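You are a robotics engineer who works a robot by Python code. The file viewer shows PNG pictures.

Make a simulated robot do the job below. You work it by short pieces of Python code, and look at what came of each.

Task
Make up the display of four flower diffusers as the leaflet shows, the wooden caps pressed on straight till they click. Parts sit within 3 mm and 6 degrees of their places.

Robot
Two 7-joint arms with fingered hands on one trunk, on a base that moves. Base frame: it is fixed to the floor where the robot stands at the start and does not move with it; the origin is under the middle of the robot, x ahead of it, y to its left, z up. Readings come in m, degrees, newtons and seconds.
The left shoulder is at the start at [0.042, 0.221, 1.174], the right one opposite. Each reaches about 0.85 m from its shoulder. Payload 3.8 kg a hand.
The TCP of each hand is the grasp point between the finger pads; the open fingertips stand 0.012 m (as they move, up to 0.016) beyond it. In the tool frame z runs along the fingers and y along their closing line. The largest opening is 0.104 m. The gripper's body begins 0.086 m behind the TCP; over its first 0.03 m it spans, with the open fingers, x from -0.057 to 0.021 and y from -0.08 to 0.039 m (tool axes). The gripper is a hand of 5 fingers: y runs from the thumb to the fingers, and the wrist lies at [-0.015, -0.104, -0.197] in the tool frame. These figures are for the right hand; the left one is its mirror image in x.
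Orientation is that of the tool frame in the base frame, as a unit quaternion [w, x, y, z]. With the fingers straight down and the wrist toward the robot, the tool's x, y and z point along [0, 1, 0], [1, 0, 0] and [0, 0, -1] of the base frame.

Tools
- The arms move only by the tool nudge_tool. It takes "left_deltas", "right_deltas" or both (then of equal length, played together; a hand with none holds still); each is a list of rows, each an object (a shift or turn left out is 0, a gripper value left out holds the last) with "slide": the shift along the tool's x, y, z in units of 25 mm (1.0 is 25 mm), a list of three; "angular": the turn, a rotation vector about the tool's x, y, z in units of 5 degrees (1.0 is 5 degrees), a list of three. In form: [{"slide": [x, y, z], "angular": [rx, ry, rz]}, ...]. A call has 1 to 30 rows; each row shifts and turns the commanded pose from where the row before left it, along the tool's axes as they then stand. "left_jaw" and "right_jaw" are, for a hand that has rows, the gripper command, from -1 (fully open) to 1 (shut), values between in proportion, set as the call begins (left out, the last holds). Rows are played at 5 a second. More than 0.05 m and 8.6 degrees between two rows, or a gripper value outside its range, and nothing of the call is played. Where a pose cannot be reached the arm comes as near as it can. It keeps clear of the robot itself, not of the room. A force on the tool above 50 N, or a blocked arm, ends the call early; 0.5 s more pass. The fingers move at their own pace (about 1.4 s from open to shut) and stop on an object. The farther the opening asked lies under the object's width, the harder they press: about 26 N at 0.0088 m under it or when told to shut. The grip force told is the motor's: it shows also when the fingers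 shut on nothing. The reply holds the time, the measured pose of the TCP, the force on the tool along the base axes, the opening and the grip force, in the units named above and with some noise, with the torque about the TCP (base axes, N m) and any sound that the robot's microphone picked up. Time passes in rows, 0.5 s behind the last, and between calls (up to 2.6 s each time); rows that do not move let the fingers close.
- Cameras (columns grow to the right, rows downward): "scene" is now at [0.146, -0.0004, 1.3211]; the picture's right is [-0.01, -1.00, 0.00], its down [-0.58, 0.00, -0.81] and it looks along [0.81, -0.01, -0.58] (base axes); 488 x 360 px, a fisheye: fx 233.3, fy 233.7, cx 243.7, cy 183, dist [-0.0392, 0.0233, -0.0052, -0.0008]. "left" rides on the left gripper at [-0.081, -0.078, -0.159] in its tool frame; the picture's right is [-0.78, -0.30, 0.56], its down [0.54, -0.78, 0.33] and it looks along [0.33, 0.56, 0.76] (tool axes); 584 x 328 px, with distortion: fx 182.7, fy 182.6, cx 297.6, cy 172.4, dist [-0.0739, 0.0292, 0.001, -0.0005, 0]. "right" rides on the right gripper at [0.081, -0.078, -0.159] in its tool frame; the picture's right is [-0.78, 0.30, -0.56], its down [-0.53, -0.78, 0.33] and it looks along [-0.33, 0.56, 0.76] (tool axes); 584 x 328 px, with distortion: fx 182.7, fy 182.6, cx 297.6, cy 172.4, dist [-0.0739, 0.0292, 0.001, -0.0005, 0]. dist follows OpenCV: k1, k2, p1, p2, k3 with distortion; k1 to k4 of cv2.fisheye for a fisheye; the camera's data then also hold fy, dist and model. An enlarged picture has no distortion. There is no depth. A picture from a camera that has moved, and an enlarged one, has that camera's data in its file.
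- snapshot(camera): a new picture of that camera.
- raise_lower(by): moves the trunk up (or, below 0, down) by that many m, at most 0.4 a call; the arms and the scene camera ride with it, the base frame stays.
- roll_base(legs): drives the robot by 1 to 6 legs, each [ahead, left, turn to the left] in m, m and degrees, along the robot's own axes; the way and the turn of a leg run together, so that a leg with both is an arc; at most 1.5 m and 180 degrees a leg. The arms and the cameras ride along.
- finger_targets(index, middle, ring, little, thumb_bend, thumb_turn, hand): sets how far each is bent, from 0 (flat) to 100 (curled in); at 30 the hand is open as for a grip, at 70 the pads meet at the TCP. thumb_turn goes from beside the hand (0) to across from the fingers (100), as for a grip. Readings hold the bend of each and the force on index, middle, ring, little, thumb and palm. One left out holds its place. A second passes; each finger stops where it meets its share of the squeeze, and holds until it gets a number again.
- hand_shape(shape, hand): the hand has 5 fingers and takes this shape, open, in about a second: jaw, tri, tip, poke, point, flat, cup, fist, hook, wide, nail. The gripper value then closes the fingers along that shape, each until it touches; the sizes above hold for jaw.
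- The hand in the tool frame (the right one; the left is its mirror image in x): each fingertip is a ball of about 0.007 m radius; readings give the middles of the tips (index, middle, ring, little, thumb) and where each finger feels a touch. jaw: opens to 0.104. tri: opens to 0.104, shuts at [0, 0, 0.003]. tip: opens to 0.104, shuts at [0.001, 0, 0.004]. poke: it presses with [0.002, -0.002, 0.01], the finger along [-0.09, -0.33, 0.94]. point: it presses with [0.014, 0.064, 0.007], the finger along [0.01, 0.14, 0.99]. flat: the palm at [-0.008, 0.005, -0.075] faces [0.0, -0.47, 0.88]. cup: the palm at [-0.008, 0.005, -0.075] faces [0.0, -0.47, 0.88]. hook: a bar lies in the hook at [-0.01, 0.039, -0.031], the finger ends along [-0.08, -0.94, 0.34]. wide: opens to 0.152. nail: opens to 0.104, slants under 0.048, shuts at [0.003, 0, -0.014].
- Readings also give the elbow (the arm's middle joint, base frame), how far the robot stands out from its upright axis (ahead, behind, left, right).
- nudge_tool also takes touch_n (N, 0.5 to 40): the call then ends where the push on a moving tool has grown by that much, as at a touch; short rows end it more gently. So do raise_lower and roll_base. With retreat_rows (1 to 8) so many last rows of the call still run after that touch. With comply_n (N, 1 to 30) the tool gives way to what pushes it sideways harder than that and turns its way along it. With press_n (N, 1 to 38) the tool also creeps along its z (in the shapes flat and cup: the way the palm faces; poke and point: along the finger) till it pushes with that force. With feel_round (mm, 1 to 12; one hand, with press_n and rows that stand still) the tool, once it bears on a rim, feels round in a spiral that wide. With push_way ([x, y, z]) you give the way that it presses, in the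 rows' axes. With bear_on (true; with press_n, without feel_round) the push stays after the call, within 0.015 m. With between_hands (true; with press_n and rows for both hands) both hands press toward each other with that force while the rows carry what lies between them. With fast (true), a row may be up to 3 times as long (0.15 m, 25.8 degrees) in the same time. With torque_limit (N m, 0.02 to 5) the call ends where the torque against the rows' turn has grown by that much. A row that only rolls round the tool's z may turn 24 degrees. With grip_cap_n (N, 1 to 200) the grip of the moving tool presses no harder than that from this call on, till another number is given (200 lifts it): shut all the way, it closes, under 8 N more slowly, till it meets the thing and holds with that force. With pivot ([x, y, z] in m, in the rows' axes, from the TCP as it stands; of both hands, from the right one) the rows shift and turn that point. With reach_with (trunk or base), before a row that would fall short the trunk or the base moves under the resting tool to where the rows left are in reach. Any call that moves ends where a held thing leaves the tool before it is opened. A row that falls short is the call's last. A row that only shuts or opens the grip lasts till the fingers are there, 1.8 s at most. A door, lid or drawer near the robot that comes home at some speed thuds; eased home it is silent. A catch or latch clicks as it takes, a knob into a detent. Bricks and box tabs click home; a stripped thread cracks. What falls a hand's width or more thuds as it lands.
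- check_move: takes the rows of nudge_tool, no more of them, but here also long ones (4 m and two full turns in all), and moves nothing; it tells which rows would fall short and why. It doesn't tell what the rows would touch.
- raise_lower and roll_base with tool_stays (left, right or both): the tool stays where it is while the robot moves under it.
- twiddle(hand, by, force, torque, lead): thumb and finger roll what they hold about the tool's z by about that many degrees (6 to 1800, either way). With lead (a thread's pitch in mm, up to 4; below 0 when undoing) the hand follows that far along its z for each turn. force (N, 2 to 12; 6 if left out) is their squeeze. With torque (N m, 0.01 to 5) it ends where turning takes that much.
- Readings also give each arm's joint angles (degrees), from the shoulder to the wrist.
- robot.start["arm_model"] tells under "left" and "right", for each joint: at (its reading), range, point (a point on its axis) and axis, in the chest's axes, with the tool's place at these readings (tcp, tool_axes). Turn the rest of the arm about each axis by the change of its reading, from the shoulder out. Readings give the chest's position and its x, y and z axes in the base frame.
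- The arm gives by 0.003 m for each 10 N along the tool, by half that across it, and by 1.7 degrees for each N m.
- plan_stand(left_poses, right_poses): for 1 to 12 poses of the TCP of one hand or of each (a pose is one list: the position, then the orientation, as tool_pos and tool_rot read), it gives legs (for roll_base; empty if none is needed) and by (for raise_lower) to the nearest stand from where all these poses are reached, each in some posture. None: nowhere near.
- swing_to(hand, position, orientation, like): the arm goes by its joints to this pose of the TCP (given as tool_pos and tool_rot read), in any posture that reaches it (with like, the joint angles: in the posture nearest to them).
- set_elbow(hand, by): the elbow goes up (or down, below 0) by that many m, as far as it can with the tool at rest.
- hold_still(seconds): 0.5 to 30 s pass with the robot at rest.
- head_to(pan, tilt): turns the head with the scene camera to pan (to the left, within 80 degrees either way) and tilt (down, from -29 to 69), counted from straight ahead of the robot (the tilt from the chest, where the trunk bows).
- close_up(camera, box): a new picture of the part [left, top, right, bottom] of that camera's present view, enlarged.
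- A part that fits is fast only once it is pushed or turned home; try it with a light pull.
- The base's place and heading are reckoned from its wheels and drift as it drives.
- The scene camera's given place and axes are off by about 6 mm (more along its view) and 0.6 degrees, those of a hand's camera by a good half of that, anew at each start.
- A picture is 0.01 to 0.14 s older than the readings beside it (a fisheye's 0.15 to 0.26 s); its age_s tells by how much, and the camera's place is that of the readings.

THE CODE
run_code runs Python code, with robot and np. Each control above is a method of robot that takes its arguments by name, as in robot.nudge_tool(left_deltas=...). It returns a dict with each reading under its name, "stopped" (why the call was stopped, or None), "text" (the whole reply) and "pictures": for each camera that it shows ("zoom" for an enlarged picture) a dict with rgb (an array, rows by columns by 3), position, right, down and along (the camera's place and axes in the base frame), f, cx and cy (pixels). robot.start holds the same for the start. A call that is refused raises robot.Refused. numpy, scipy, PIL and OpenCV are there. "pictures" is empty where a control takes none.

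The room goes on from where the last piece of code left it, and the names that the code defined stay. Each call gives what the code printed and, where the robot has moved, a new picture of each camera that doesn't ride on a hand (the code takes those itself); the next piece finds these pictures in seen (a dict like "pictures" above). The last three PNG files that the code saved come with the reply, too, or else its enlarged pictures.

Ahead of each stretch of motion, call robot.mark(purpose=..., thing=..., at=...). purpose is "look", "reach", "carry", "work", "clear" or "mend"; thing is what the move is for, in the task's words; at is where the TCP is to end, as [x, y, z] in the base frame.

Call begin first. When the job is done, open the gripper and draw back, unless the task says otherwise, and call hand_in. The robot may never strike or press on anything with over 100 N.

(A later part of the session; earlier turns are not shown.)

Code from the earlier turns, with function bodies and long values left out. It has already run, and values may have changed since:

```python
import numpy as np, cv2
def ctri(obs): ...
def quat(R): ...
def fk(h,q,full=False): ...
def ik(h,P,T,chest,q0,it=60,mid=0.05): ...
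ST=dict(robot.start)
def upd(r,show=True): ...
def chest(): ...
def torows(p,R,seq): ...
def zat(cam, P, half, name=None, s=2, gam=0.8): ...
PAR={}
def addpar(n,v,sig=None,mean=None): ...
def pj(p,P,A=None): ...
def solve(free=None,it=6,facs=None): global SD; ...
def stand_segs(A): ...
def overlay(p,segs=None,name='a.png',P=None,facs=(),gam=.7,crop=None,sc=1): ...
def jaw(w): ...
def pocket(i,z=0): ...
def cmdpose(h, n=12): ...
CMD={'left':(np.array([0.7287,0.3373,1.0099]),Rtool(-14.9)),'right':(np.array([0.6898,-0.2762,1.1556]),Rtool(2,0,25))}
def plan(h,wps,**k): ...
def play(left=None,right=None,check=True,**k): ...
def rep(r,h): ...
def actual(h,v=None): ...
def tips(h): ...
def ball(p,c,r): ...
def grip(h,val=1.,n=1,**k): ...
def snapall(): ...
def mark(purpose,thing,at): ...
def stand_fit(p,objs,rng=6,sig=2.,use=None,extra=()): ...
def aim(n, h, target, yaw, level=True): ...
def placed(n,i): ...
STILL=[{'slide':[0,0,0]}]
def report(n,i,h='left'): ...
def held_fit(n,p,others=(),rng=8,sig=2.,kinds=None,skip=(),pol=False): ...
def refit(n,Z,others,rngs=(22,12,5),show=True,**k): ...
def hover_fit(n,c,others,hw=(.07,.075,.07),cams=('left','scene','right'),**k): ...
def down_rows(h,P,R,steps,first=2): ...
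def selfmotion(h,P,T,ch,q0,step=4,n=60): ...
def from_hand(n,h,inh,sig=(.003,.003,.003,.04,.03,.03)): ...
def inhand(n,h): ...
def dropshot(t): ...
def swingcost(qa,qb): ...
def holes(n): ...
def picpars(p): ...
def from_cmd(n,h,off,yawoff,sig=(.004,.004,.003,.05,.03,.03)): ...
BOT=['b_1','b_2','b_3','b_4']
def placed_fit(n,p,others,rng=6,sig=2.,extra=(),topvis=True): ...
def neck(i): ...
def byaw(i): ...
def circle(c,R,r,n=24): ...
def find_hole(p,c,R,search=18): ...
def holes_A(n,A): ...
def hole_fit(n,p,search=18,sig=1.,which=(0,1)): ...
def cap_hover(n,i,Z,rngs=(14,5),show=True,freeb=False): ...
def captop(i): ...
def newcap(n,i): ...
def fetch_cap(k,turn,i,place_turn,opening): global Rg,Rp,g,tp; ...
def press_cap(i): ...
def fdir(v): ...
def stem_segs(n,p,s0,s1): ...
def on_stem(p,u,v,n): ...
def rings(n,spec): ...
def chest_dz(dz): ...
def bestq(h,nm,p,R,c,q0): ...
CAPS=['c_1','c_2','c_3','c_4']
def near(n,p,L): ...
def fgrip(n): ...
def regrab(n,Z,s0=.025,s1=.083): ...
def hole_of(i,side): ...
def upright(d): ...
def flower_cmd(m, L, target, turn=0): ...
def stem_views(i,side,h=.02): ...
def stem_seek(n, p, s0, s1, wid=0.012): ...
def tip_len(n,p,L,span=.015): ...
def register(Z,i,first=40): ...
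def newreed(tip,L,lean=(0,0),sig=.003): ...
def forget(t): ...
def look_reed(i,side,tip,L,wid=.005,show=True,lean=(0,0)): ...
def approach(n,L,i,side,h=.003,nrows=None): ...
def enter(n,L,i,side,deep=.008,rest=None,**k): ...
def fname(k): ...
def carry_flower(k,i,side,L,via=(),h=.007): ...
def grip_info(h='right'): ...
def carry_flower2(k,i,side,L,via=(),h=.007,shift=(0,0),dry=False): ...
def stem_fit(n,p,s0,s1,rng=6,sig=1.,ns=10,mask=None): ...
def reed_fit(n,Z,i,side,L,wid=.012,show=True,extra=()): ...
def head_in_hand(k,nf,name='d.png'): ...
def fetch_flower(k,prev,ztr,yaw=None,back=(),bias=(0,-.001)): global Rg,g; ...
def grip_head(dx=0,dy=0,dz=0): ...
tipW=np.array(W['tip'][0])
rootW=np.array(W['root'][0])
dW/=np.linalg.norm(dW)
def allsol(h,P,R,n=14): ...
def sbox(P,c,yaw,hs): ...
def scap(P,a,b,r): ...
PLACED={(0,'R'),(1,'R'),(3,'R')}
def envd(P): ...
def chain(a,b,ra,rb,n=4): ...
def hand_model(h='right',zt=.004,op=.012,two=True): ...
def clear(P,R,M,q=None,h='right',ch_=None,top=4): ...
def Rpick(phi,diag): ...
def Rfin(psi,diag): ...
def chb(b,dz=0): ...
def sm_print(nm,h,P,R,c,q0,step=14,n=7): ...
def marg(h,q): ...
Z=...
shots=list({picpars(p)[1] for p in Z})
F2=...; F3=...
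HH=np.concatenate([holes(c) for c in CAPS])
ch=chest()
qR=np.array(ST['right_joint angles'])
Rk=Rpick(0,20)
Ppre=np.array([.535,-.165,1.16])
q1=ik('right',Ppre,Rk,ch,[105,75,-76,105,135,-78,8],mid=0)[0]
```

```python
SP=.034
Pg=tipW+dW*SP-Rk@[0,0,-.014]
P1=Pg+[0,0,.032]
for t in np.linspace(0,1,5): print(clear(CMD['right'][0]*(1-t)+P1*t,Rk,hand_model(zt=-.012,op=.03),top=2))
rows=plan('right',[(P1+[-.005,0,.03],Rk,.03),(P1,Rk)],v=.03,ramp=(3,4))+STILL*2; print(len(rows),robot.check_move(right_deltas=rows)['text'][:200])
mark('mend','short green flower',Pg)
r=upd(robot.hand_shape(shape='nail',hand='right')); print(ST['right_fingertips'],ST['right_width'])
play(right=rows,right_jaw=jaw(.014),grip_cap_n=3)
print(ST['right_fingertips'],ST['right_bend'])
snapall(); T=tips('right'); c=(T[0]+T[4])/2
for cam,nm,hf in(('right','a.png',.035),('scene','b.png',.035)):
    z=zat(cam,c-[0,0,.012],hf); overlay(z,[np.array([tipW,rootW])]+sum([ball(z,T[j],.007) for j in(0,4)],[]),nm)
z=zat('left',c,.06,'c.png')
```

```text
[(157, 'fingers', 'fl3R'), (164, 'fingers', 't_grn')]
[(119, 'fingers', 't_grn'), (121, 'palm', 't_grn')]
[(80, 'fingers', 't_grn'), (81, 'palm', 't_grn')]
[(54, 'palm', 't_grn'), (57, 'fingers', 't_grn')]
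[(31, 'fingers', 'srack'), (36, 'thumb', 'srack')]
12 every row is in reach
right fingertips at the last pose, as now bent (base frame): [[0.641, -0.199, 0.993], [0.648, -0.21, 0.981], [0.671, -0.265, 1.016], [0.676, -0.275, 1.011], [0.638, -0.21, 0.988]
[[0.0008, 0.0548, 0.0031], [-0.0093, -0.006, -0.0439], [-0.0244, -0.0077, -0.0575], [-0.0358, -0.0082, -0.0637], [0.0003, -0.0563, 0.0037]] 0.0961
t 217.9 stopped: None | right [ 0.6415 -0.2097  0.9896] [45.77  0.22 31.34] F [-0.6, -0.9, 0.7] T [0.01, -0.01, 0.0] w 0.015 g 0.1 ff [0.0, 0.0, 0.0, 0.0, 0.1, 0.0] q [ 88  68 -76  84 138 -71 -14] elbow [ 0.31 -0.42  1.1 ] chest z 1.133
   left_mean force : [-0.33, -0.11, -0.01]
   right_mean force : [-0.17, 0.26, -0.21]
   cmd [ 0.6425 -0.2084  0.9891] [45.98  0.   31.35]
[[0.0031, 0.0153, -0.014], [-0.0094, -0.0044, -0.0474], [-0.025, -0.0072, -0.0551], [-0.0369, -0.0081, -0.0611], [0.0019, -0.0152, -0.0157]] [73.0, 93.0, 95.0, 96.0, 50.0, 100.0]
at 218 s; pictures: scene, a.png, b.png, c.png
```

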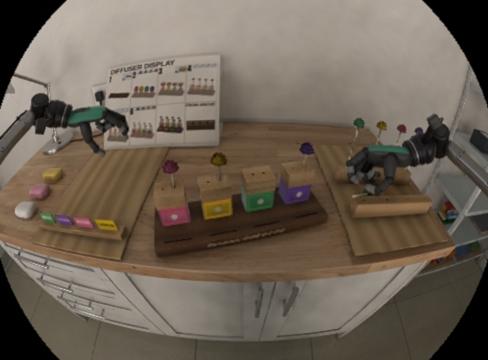

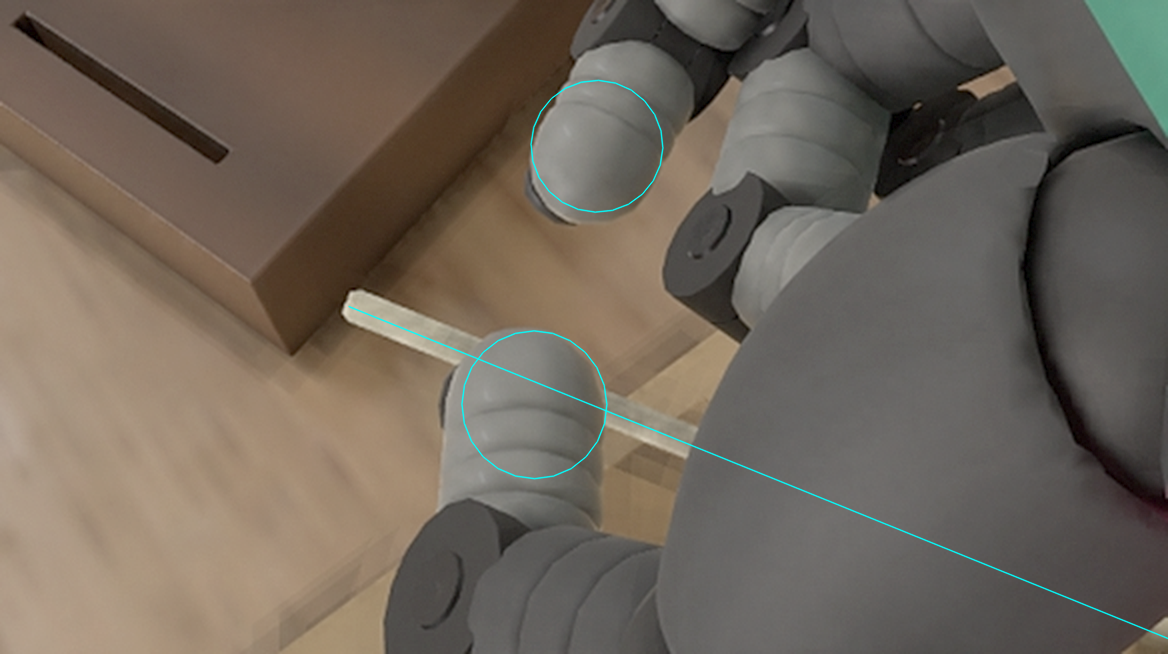

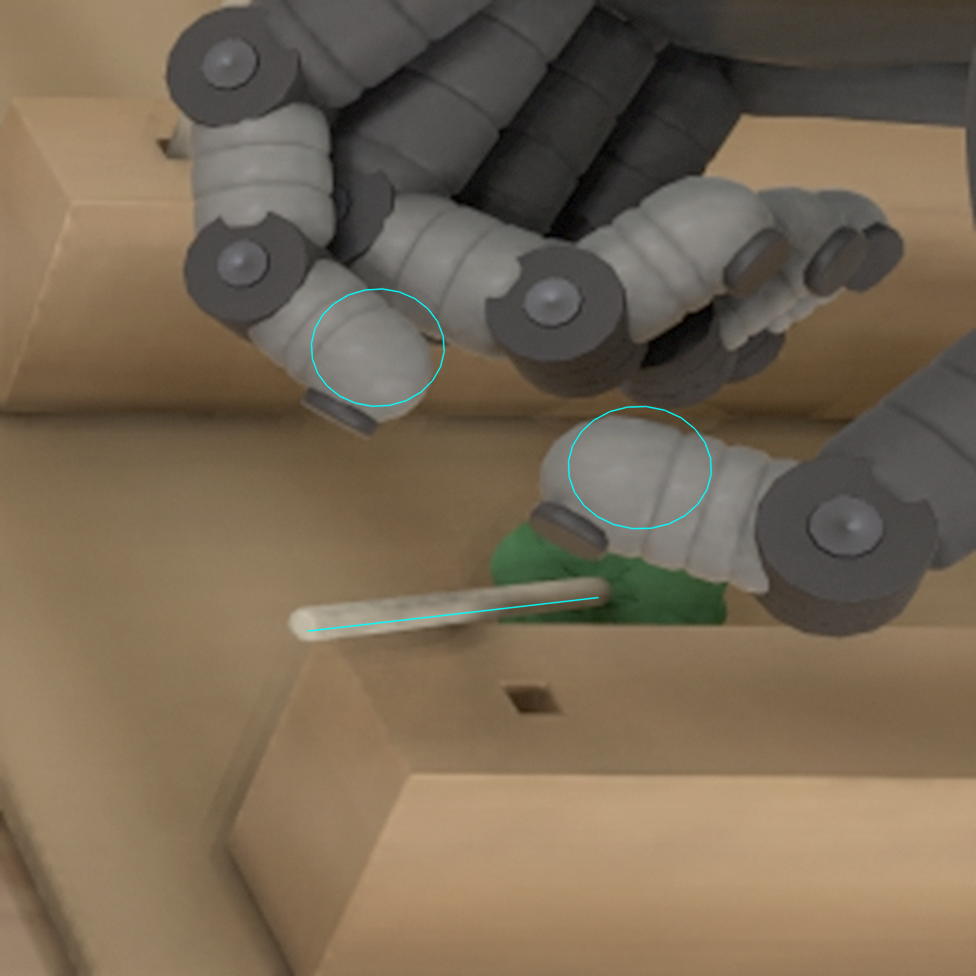

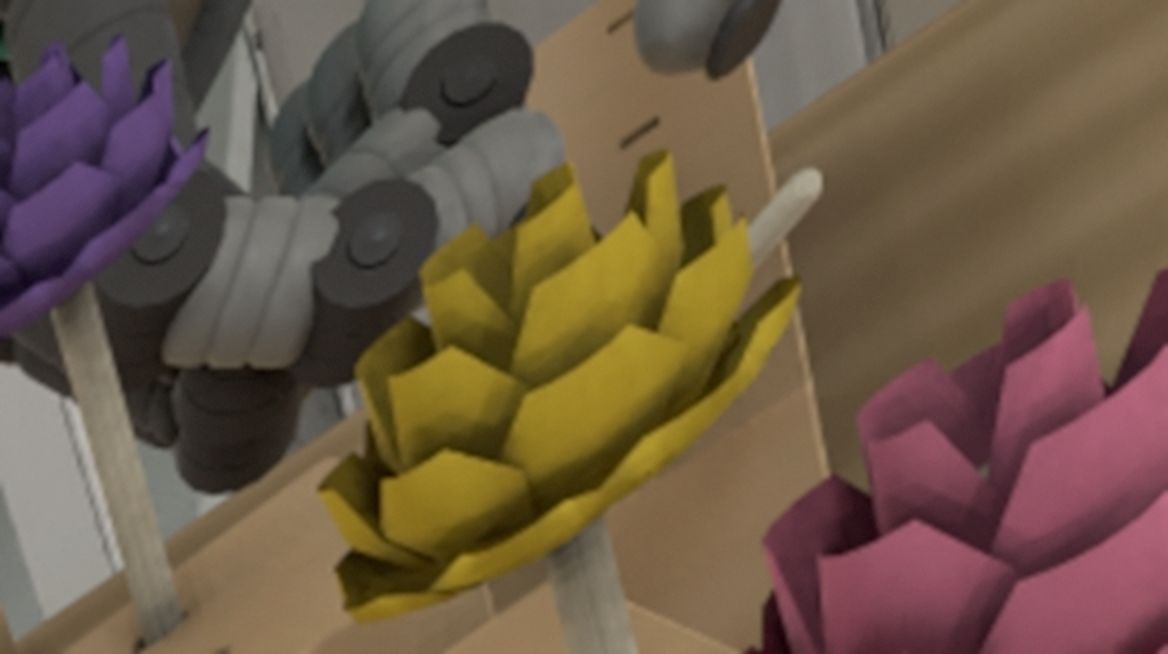

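```python
PIN=np.array([.003,0,-.0142])
Pg=tipW+dW*SP-Rk@PIN+[0,0,.0012]
p0,R0_=CMD['right']; zs=np.cumsum([.004,.005,.005,.005,.005,.004,.003,.002]); zs=zs/zs[-1]
seq=[(np.r_[(p0+(Pg-p0)*min(1,2.5*f))[:2],p0[2]+(Pg[2]-p0[2])*f],Rk) for f in zs]
play(right=torows(p0,R0_,seq)+STILL*2,touch_n=2.5)
def look_pinch():
    snapall(); T=tips('right'); c=(T[0]+T[4])/2; Z=[]
    for cam,nm,hf in(('right','a.png',.025),('scene','b.png',.025)):
        z=zat(cam,c,hf); overlay(z,[np.array([tipW,rootW]),np.array([T[0],T[4]])]+sum([ball(z,T[j],.007) for j in(0,4)],[]),nm); Z.append(z)
    print(ST['right_fingertips']); return Z
Z=look_pinch()
```

```text
t 220.3 stopped: None | right [ 0.6438 -0.2102  0.9551] [45.77  0.22 31.34] F [0.1, 1.0, 0.1] T [0.01, 0.03, 0.02] w 0.0151 g 0.0 ff [0.0, 0.0, 0.0, 0.0, 0.0, 0.0] q [ 84  67 -77  83 138 -69 -17] elbow [ 0.3  -0.42  1.1 ] chest z 1.133
   left_mean force : [0.06, 0.49, 0.36]
   right_mean force : [-0.19, 0.08, -0.17]
   cmd [ 0.6435 -0.21    0.956 ] [45.98  0.   31.35]
[[0.0031, 0.0153, -0.014], [-0.0094, -0.0044, -0.0474], [-0.025, -0.0072, -0.0551], [-0.0371, -0.0082, -0.0612], [0.0019, -0.0152, -0.0157]]
at 220 s; pictures: scene, a.png, b.png
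```

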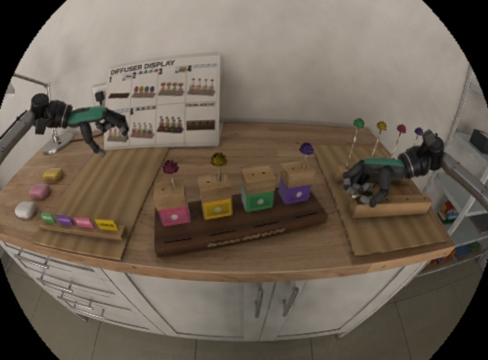

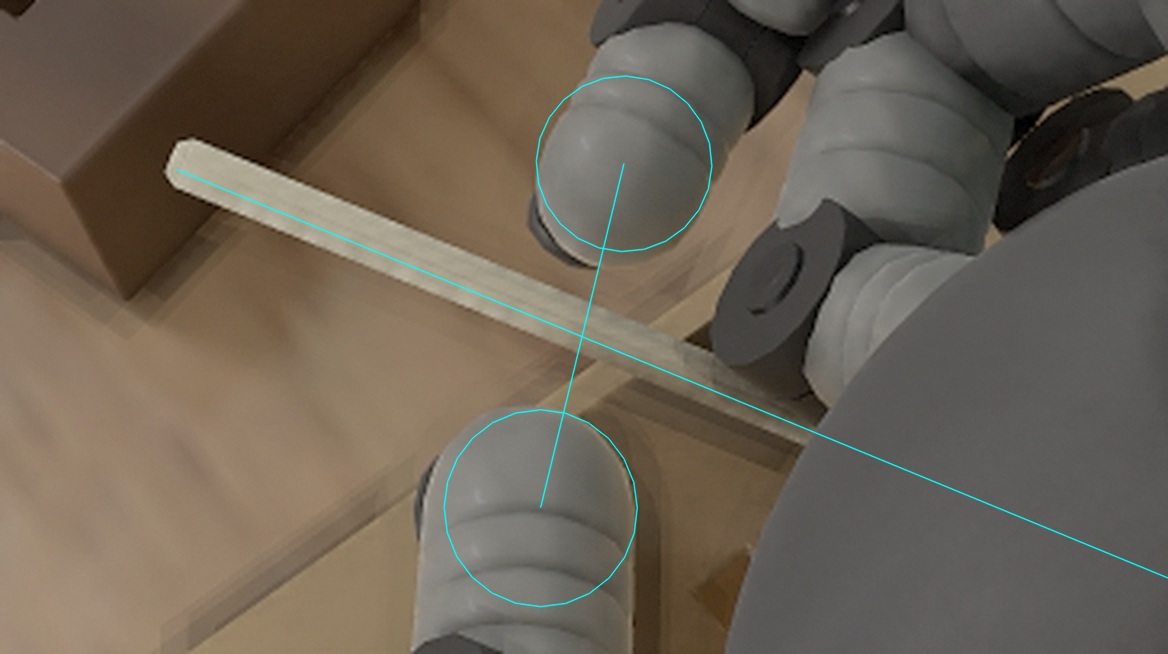

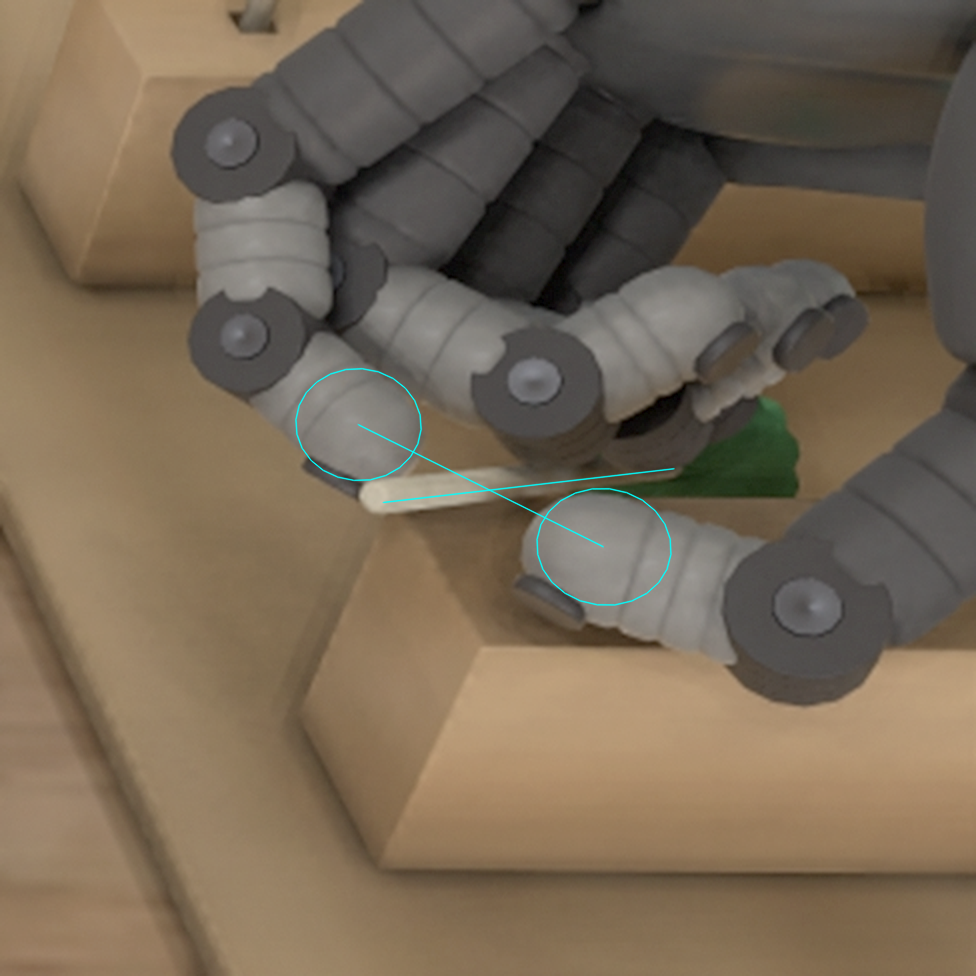

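```python
def pinfo(): print('  w',ST['right_width'],'g',ST['right_gripper_force'],'ff',ST['right_finger forces'],'tips',np.array(ST['right_fingertips'])[[0,4]].tolist(),'touch',ST.get('right_touch'))
grip('right',jaw(.0008),n=3,grip_cap_n=3); pinfo()
for j in range(2):
    r=upd(robot.hold_still(seconds=.8)); pinfo()
Z=look_pinch()
```

```text
t 222.2 stopped: None | right [ 0.6439 -0.2103  0.9549] [45.77  0.22 31.34] F [0.3, -0.6, 0.5] T [0.0, 0.0, -0.03] w 0.0 g 3.3 ff [0.0, 0.4, 0.0, 0.1, 0.0, 0.1] q [ 84  67 -77  83 138 -69 -18] elbow [ 0.3  -0.42  1.1 ] chest z 1.133
   left_mean force : [-0.09, -0.04, 0.17]
   right_mean force : [0.15, -0.03, -0.14]
   right_touch : [None, [-0.0085, 0.0105, -0.0293], None, None, None]
   cmd [ 0.6435 -0.21    0.956 ] [45.98  0.   31.35]
  w 0.0 g 3.3 ff [0.0, 0.4, 0.0, 0.1, 0.0, 0.1] tips [[0.0042, 0.0025, -0.0138], [0.002, -0.0078, -0.0155]] touch [None, [-0.0085, 0.0105, -0.0293], None, None, None]
  w 0.0 g 3.1 ff [0.0, 0.1, 0.0, 0.1, 0.0, 0.1] tips [[0.0042, 0.0025, -0.0138], [0.002, -0.007, -0.0151]] touch [None, [-0.0085, 0.0105, -0.0293], None, None, None]
  w 0.0 g 3.6 ff [0.0, 0.0, 0.0, 0.0, 0.0, 0.0] tips [[0.0042, 0.0025, -0.0138], [0.002, -0.007, -0.0151]] touch [None, [-0.0085, 0.0105, -0.0293], None, None, None]
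[[0.0042, 0.0025, -0.0138], [-0.0095, -0.0034, -0.0532], [-0.0247, -0.0064, -0.0593], [-0.0366, -0.0071, -0.0654], [0.002, -0.007, -0.0151]]
at 224 s; pictures: scene, a.png, b.png
```

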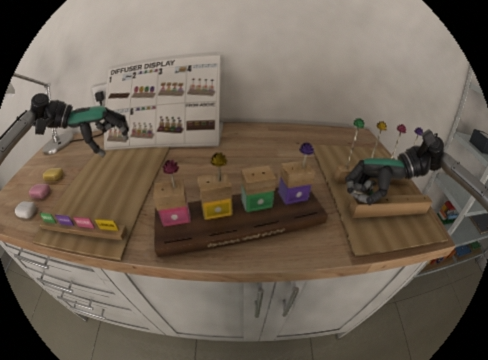

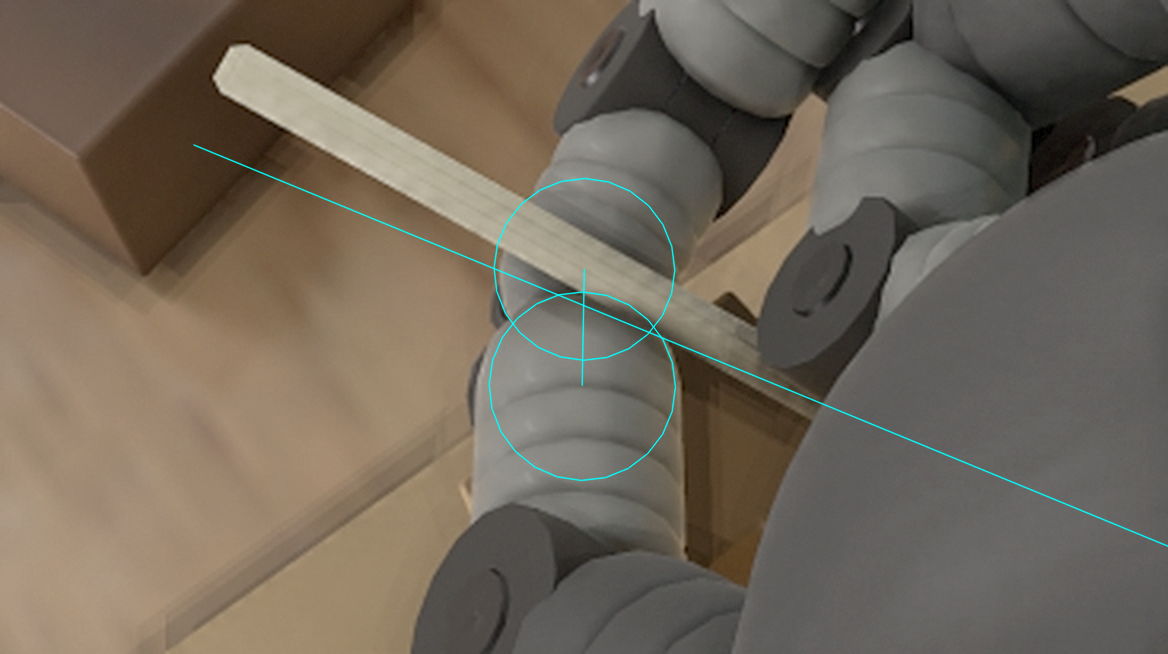

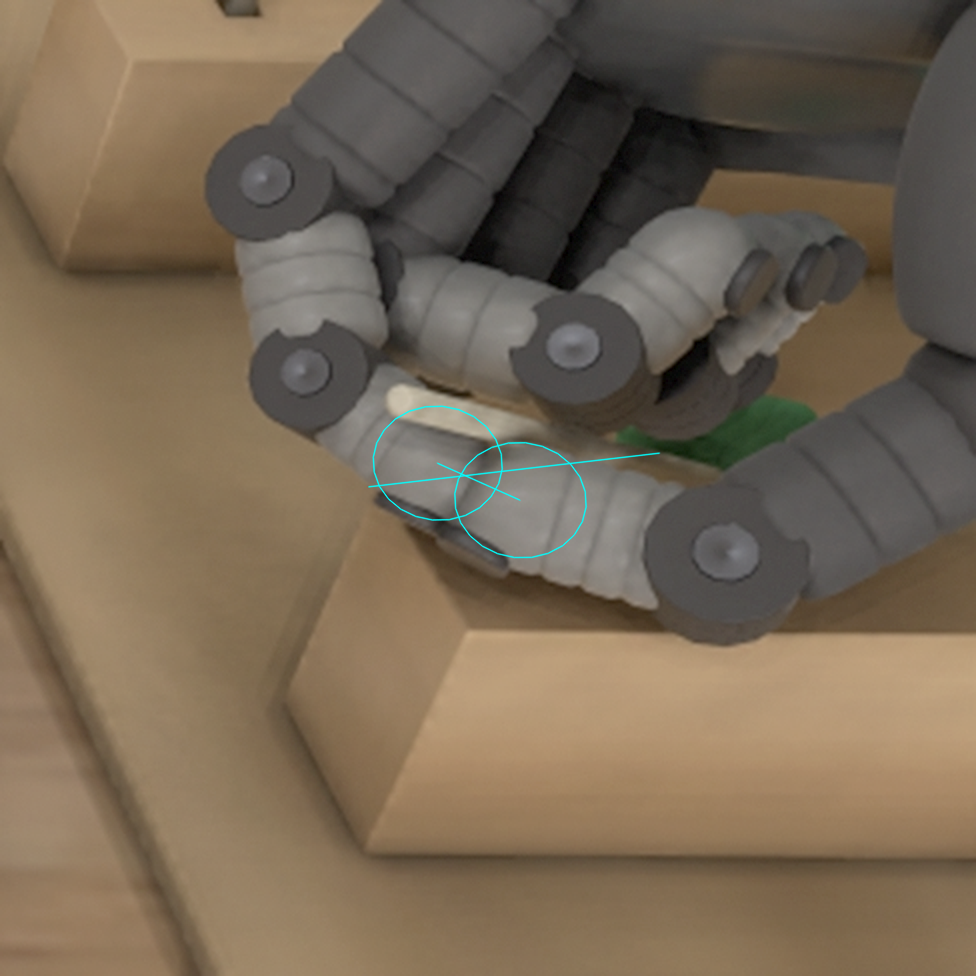

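```python
nW=Rpick(0,0)[:,2]; p0,R0_=CMD['right']; P2=p0-nW*.0048
play(right=STILL*3+plan('right',[(P2,Rk)],n=2,ramp=(1,1))+STILL*3,right_jaw=jaw(.008),check=False); pinfo()
r=upd(robot.hold_still(seconds=.5))
Z=look_pinch()
T=tips('right'); c=(T[0]+T[4])/2
for p in Z: print(p['cam'],'px per mm along y, n, d:',[np.round(pj(p,c+a*.001)[0]-pj(p,c)[0],2) for a in(Rk[:,1],nW,dW)],pj(p,T[[0,4]]))
```

```text
t 226.0 stopped: None | right [ 0.6453 -0.2129  0.96  ] [45.89  0.23 31.46] F [0.3, -0.8, 1.2] T [-0.01, 0.0, -0.01] w 0.0093 g 0.0 ff [0.0, 0.0, 0.0, 0.0, 0.0, 0.1] q [ 84  67 -76  83 138 -70 -17] elbow [ 0.31 -0.42  1.09] chest z 1.133
   left_mean force : [-0.14, -0.14, 0.14]
   right_mean force : [0.07, -0.11, 0.32]
   cmd [ 0.6446 -0.2118  0.9603] [45.98  0.   31.35]
  w 0.0093 g 0.0 ff [0.0, 0.0, 0.0, 0.0, 0.0, 0.1] tips [[0.0032, 0.0114, -0.0134], [0.0023, -0.0125, -0.015]] touch [None, [-0.0085, 0.0105, -0.0293], None, None, None]
[[0.0032, 0.0114, -0.0134], [-0.0083, -0.0026, -0.0481], [-0.0249, -0.0069, -0.0557], [-0.0365, -0.0081, -0.0619], [0.0023, -0.0125, -0.015]]
right px per mm along y, n, d: [array([  3.57, -11.17]), array([-3.79,  4.97]), array([12.04,  4.97])] [[613.6752 196.8335]
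 [549.4393 465.4046]]
scene px per mm along y, n, d: [array([-7.78, -4.3 ]), array([-4.44,  6.99]), array([ 2.67, -0.25])] [[381.8248 437.1238]
 [577.3059 530.894 ]]
at 227 s; pictures: scene, a.png, b.png
```

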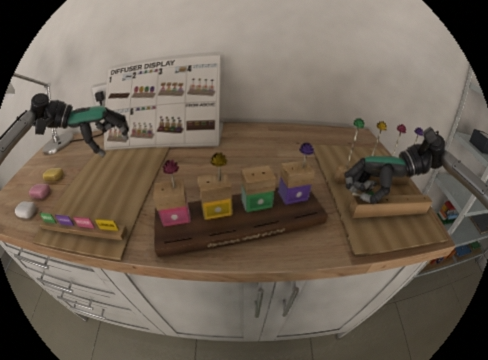

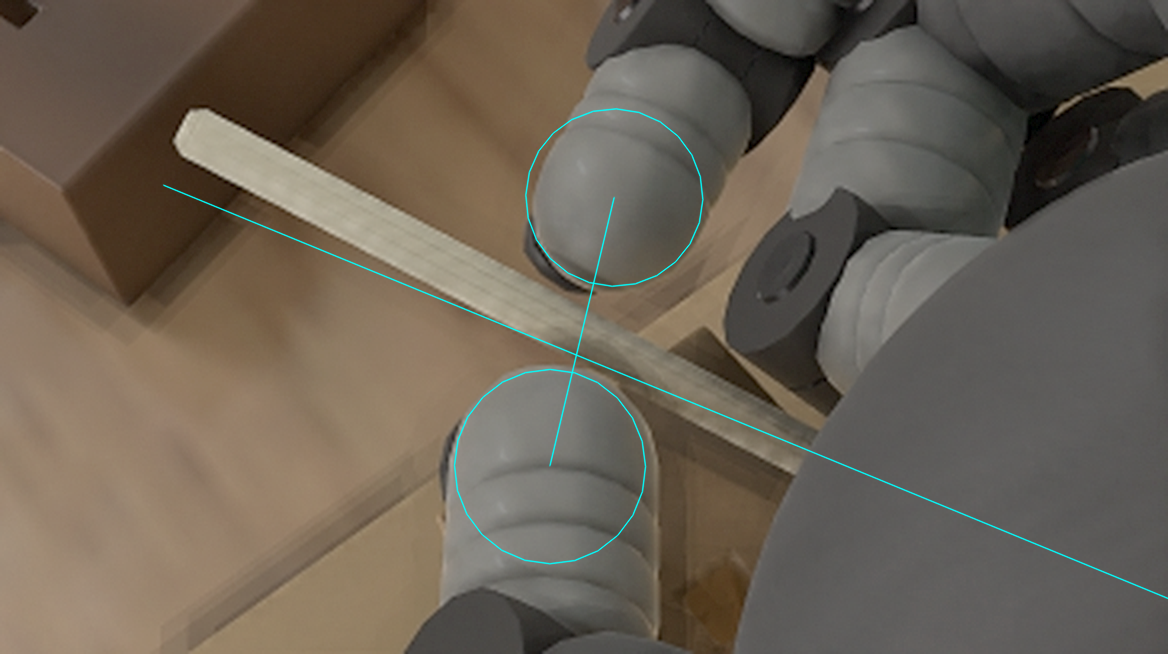

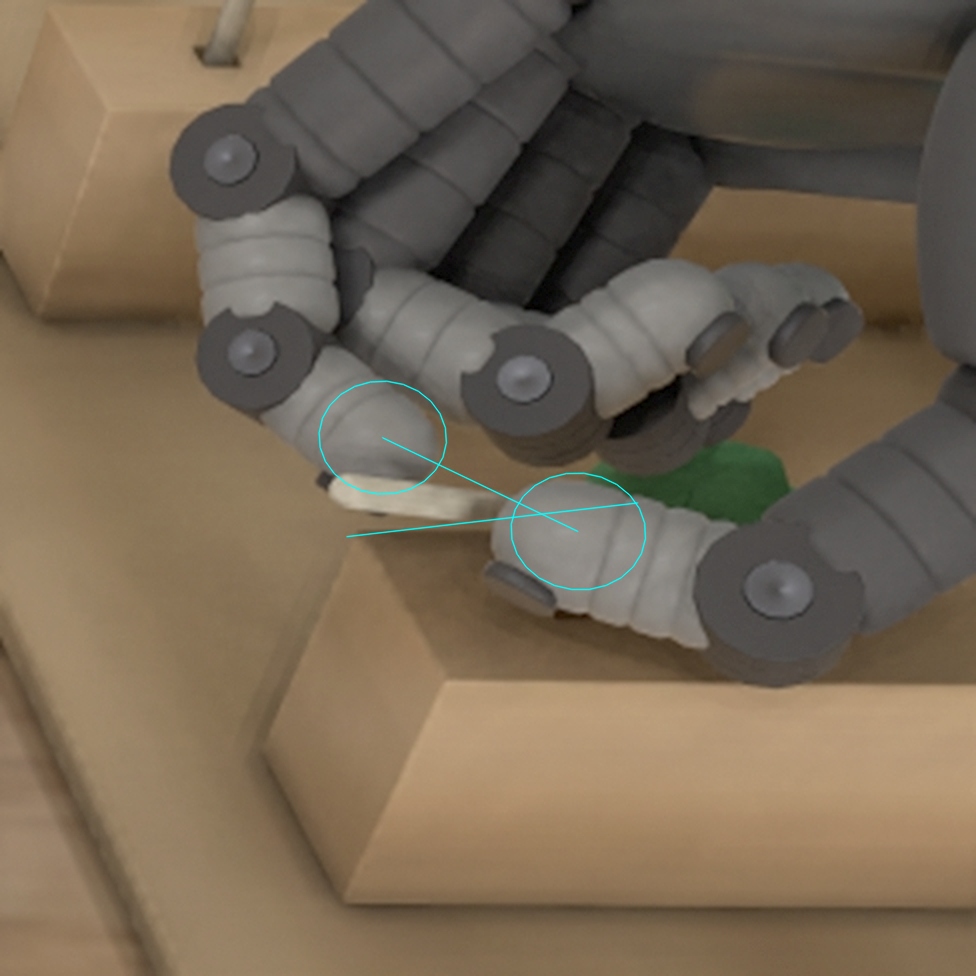

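```python
from scipy.optimize import least_squares
ZR,ZS=Z
tp_,res=ctri([(ZR,190,133),(ZS,346,490)]); print(tp_,res)
def linefit(ZR,ZS,tipR,tipS,ptsR,ptsS,x0):
    def f(x):
        t=x[:3]; hc=np.r_[x[3:5],.928]; o=list(pj(ZR,t)[0]-tipR)+list(pj(ZS,t)[0]-tipS)+[(np.linalg.norm(hc-t)-.1216)*1e4]
        for p,pts in((ZR,ptsR),(ZS,ptsS)):
            a,b=pj(p,np.array([t,hc])); e=(b-a)/np.linalg.norm(b-a); o+=[e[0]*(q[1]-a[1])-e[1]*(q[0]-a[0]) for q in pts]
        return o
    s=least_squares(f,x0,x_scale=1e-3); print(np.round(s.fun,1)); t=s.x[:3]; hc=np.r_[s.x[3:5],.928]; return t,hc
t_,hc=linefit(ZR,ZS,(190,133),(346,490),[(500,298),(780,446)],[(480,504)],np.r_[tipW,.688,-.284])
d_=(hc-t_)/np.linalg.norm(hc-t_); print(t_,hc,d_,np.degrees(np.arcsin(d_[2])),np.degrees(np.arctan2(d_[1],d_[0])))
pa,Ra=actual('right'); T=tips('right'); c=(T[0]+T[4])/2; s_=(c-t_)@d_; e_=t_+d_*s_-c; print('s',s_,'dir in tool',Ra.T@d_,'e tool',Ra.T@e_*1000,'e_n',e_@nW*1000)
for p,nm in((ZR,'a.png'),(ZS,'b.png')): overlay(p,[np.array([t_,hc])]+ball(p,hc,.014)+sum([ball(p,T[j],.007) for j in(0,4)],[]),nm)
zl=zat('left',c,.05); overlay(zl,[np.array([t_,hc])]+sum([ball(zl,T[j],.007) for j in(0,4)],[]),'c.png');
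```

```text
[ 0.6354 -0.1915  0.9856] [np.float64(0.1), np.float64(0.1)]
[ 0.1 -0.5  1.1  0.1  0.2  0.8  0.2 -2.4]
[ 0.6354 -0.1916  0.9857] [ 0.6819 -0.288   0.928 ] [ 0.382  -0.7932 -0.4742] -28.305274223011637 -64.28501014128827
s 0.03335169846192451 dir in tool [-0.9507 -0.0858 -0.2981] e tool [-1.0427  0.6218  3.1464] e_n 3.315113723462682
at 227 s; pictures: a.png, b.png, c.png
```

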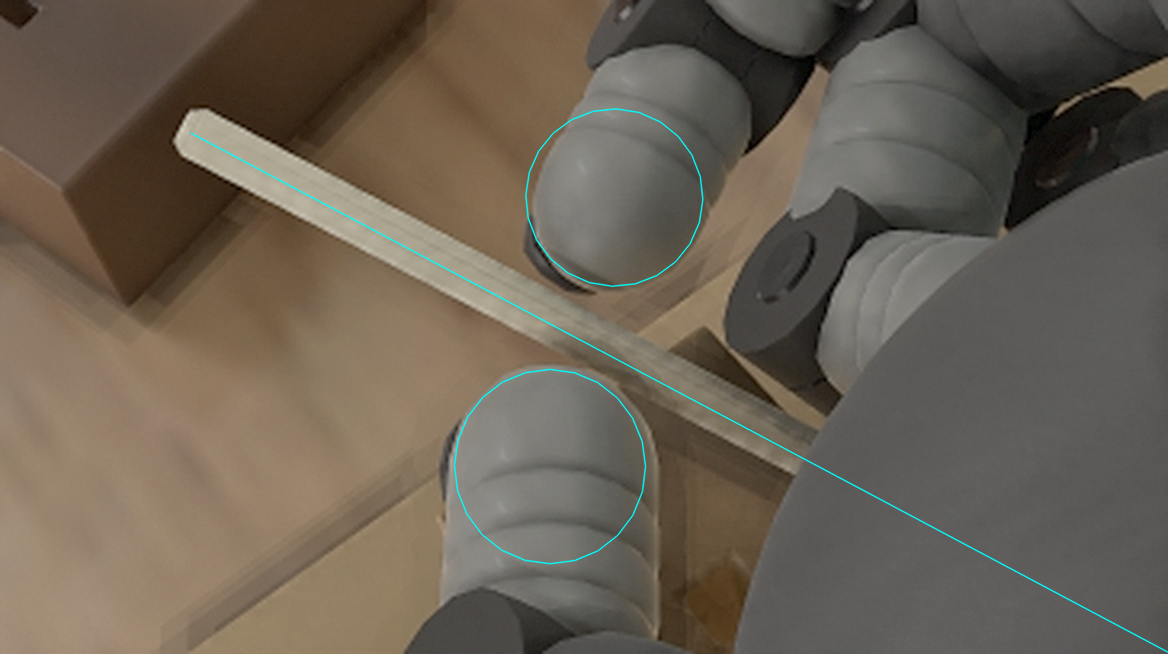

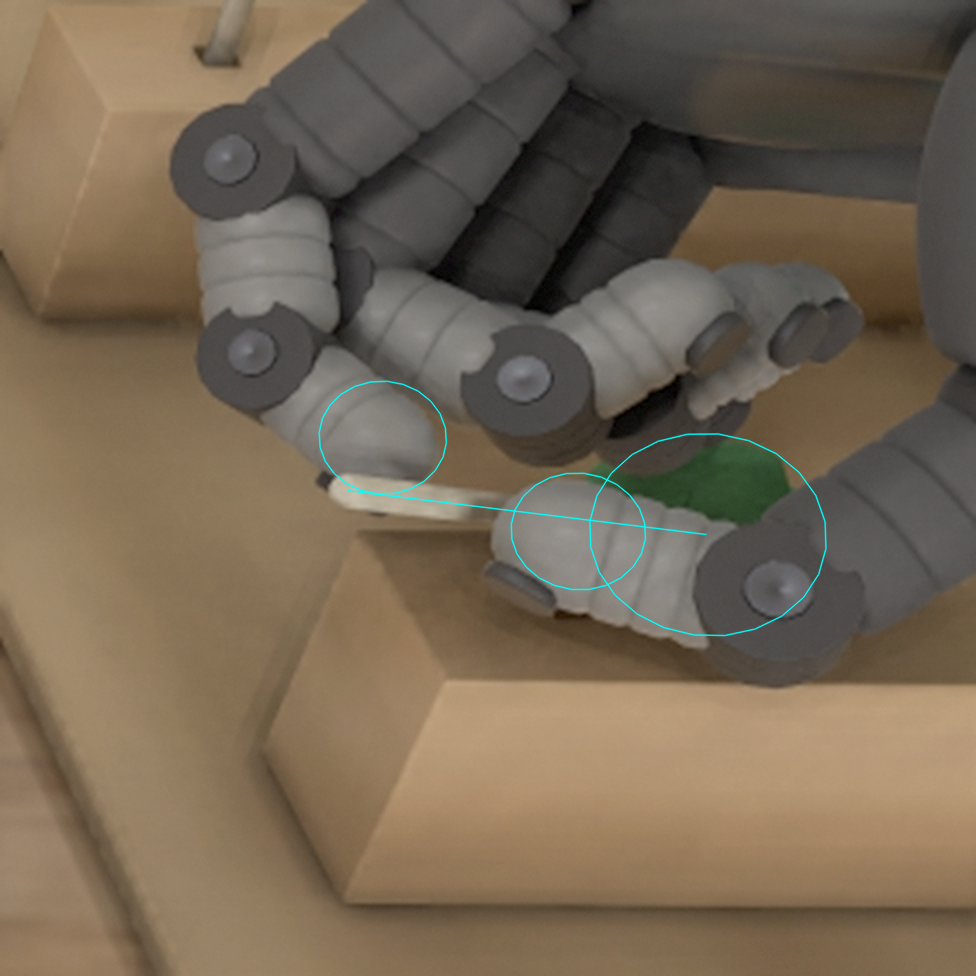

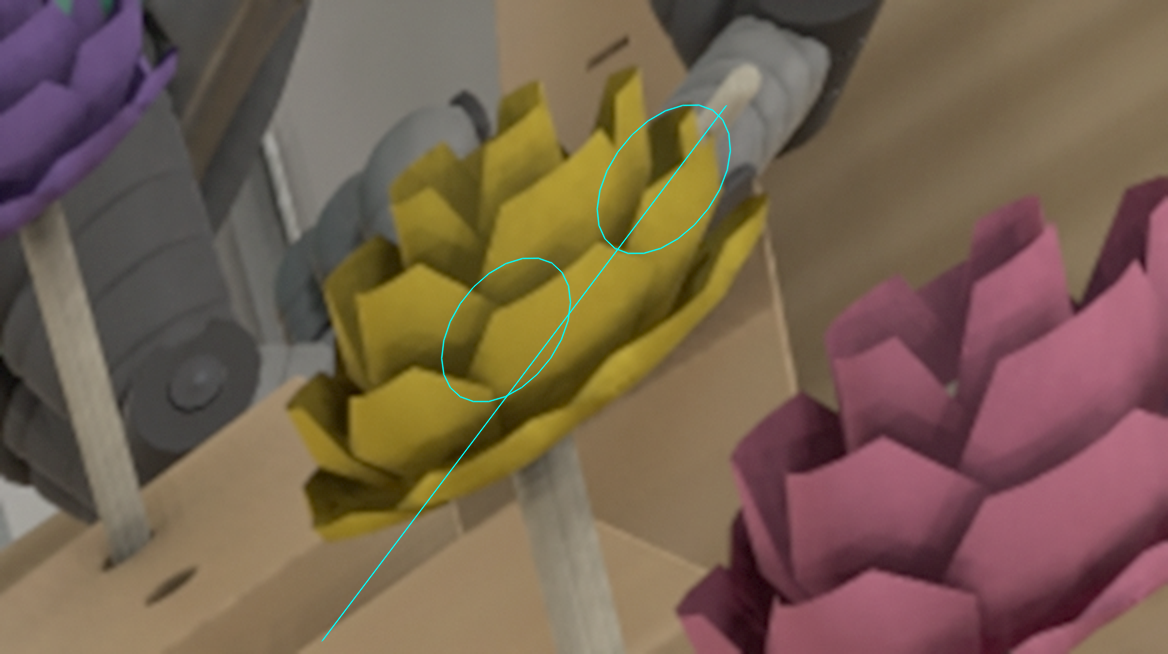

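```python
tipW=t_.copy(); dW=d_.copy(); rootW=tipW+dW*.114
p0,R0_=CMD['right']; Rk=Rpick(0,17.5); nW=Rpick(0,0)[:,2]
pin_now=p0+R0_@(np.array(ST['right_fingertips'])[[0,4]].mean(0)); stem_pt=pin_now+e_
P3=stem_pt+dW*.001-nW*.0054-Rk@np.array([.003,-.001,-.0143]); print(P3-p0,clear(P3,Rk,hand_model(zt=-.0143,op=0)))
play(right=plan('right',[(P3,Rk)],n=2,ramp=(1,1))+STILL,check=False)
grip('right',1.,n=3,grip_cap_n=4); pinfo()
for j in range(2):
    r=upd(robot.hold_still(seconds=.6)); pinfo()
Z=look_pinch()
```

```text
[ 0.0024 -0.0011  0.0011] [(10, 'fingers', 'srack'), (10, 'thumb', 'srack'), (12, 'index', 'srack'), (31, 'fingers', 'counter')]
t 227.3 stopped: None | right [ 0.6478 -0.2118  0.9622] [45.8   0.18 25.63] F [0.0, -0.7, 1.1] T [0.0, 0.01, 0.03] w 0.0093 g 0.1 ff [0.1, 0.0, 0.0, 0.0, 0.0, 0.1] q [ 84  70 -76  87 137 -64 -13] elbow [ 0.29 -0.42  1.1 ] chest z 1.133
   cmd [ 0.647  -0.2129  0.9614] [45.81  0.   25.71]
t 228.8 stopped: None | right [ 0.648  -0.2115  0.962 ] [45.88  0.17 25.8 ] F [-1.3, -1.0, -0.8] T [0.02, 0.01, 0.03] w 0.0002 g 4.1 ff [3.1, 0.0, 0.0, 0.0, 2.4, 0.0] q [ 84  70 -76  87 137 -64 -13] elbow [ 0.29 -0.42  1.1 ] chest z 1.133
   left_mean force : [-0.1, -0.04, -0.12]
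   right_mean force : [-0.11, -0.07, 0.22]
   right_touch : [[0.0017, 0.0009, -0.0094], None, None, None, [0.0018, -0.003, -0.0085]]
   cmd [ 0.647  -0.2129  0.9614] [45.81  0.   25.71]
  w 0.0002 g 4.1 ff [3.1, 0.0, 0.0, 0.0, 2.4, 0.0] tips [[0.004, 0.0056, -0.0134], [0.003, -0.0088, -0.0146]] touch [[0.0017, 0.0009, -0.0094], None, None, None, [0.0018, -0.003, -0.0085]]
  w 0.0002 g 3.9 ff [3.0, 0.0, 0.0, 0.1, 2.5, 0.1] tips [[0.004, 0.0056, -0.0134], [0.003, -0.0088, -0.0146]] touch [[0.0022, 0.0011, -0.0092], None, None, None, [0.0018, -0.0032, -0.0089]]
  w 0.0002 g 3.9 ff [3.0, 0.1, 0.1, 0.1, 2.5, 0.0] tips [[0.004, 0.0056, -0.0134], [0.003, -0.0088, -0.0146]] touch [[0.0022, 0.0014, -0.0083], None, None, None, [0.0022, -0.0033, -0.0093]]
[[0.004, 0.0056, -0.0134], [-0.0091, -0.0029, -0.0554], [-0.025, -0.0058, -0.062], [-0.0362, -0.0071, -0.0683], [0.003, -0.0088, -0.0146]]
at 230 s; pictures: scene, a.png, b.png
```

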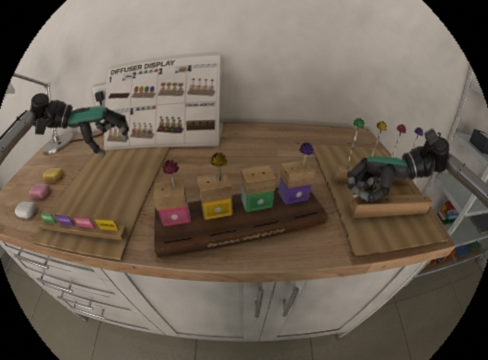

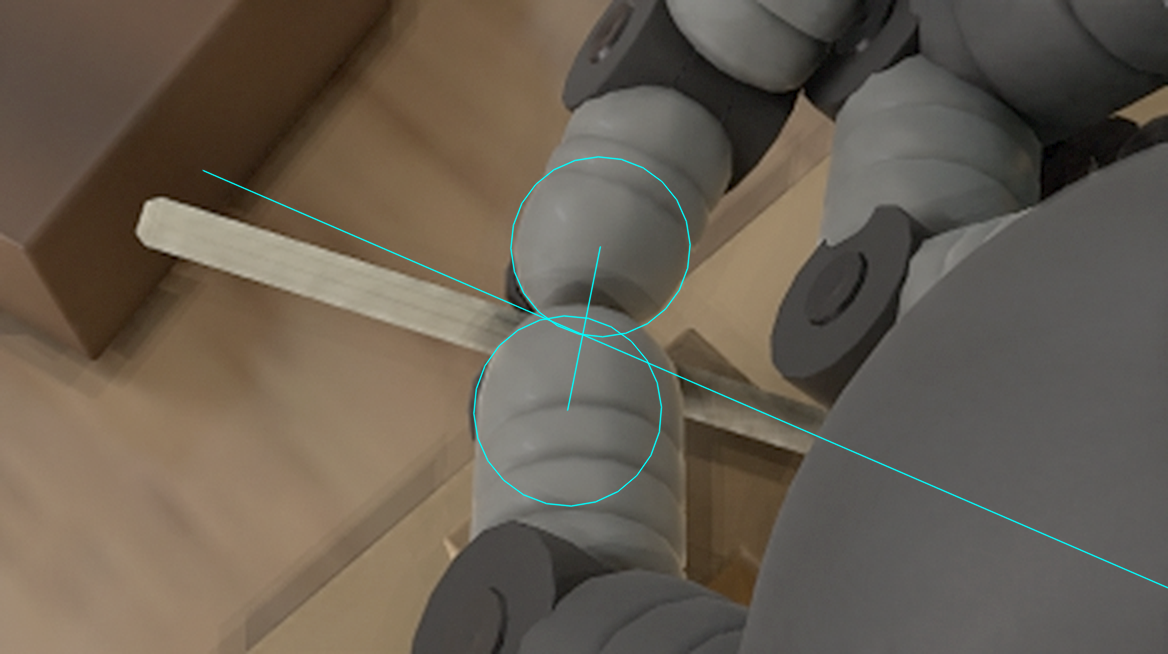

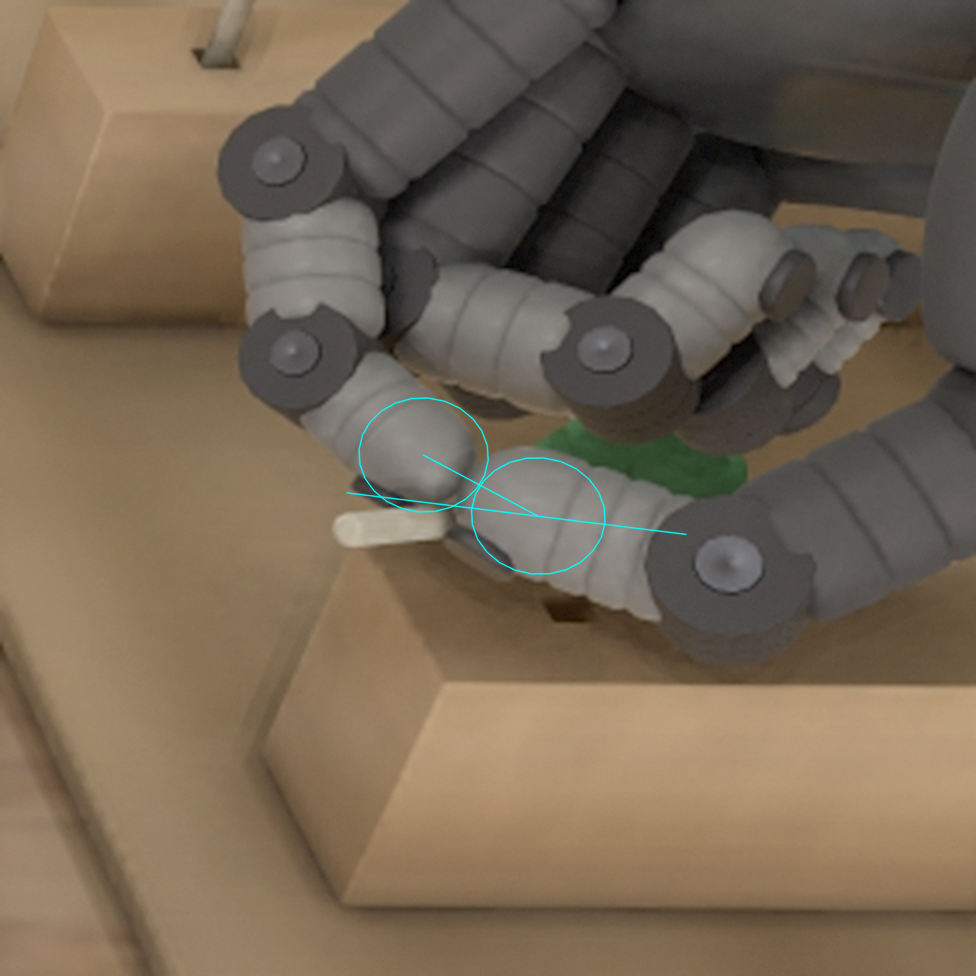

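```python
def stem_in_tool(ZR,ZS,tipR,tipS,ptsR,ptsS,x0):
    def f(x):
        t=x[:3]; d=x[3:]; o=list(pj(ZR,t)[0]-tipR)+list(pj(ZS,t)[0]-tipS)+[(np.linalg.norm(d)-1)*1e3]
        for p,pts in((ZR,ptsR),(ZS,ptsS)):
            a,b=pj(p,np.array([t,t+d*.1])); e=(b-a)/np.linalg.norm(b-a); o+=[e[0]*(q[1]-a[1])-e[1]*(q[0]-a[0]) for q in pts]
        return o
    s=least_squares(f,x0,x_scale=[1e-3]*3+[1e-2]*3); pa,Ra=actual('right'); t=s.x[:3]; d=s.x[3:]
    print(np.round(s.fun,1),'world',t,d,'tool tip',Ra.T@(t-pa)*1000,'dir',Ra.T@d); return t,d
t_,d_=stem_in_tool(Z[0],Z[1],(152,222),(348,528),[(480,324),(790,424)],[(430,523)],np.r_[tipW,dW])
p0,R0_=CMD['right']
mark('carry','short green flower',hole_of(2,'R')+[0,0,.012])
play(right=torows(p0,R0_,[(p0+[0,0,z],R0_) for z in(.003,.009,.016,.020)])+STILL*2,check=False); pinfo()
Z=look_pinch()
```

```text
[ 0.7 -4.2  3.   5.5 -0.   0.2 -0.1  0. ] world [ 0.6305 -0.1902  0.9837] [ 0.4584 -0.7846 -0.4173] tool tip [33.046  -4.0938  2.9656] dir [-0.9295  0.0729 -0.3617]
t 231.2 stopped: None | right [ 0.6469 -0.2129  0.9817] [45.88  0.17 25.8 ] F [0.1, 1.0, 0.4] T [0.0, -0.01, 0.02] w 0.0002 g 3.8 ff [3.3, 0.0, 0.0, 0.0, 2.5, 0.0] q [ 85  70 -75  87 137 -66 -10] elbow [ 0.29 -0.42  1.1 ] chest z 1.133
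   left_mean force : [0.14, 0.27, -0.39]
   right_mean force : [0.44, 0.18, 0.18]
   right_touch : [[0.0025, 0.0009, -0.0093], None, None, None, [0.0018, -0.003, -0.0094]]
   cmd [ 0.647  -0.2129  0.9814] [45.81  0.   25.71]
  w 0.0002 g 3.8 ff [3.3, 0.0, 0.0, 0.0, 2.5, 0.0] tips [[0.004, 0.0056, -0.0134], [0.003, -0.0088, -0.0146]] touch [[0.0025, 0.0009, -0.0093], None, None, None, [0.0018, -0.003, -0.0094]]
[[0.004, 0.0056, -0.0134], [-0.0091, -0.0029, -0.0554], [-0.025, -0.0058, -0.062], [-0.0362, -0.0071, -0.0683], [0.003, -0.0088, -0.0146]]
at 231 s; pictures: scene, a.png, b.png
```

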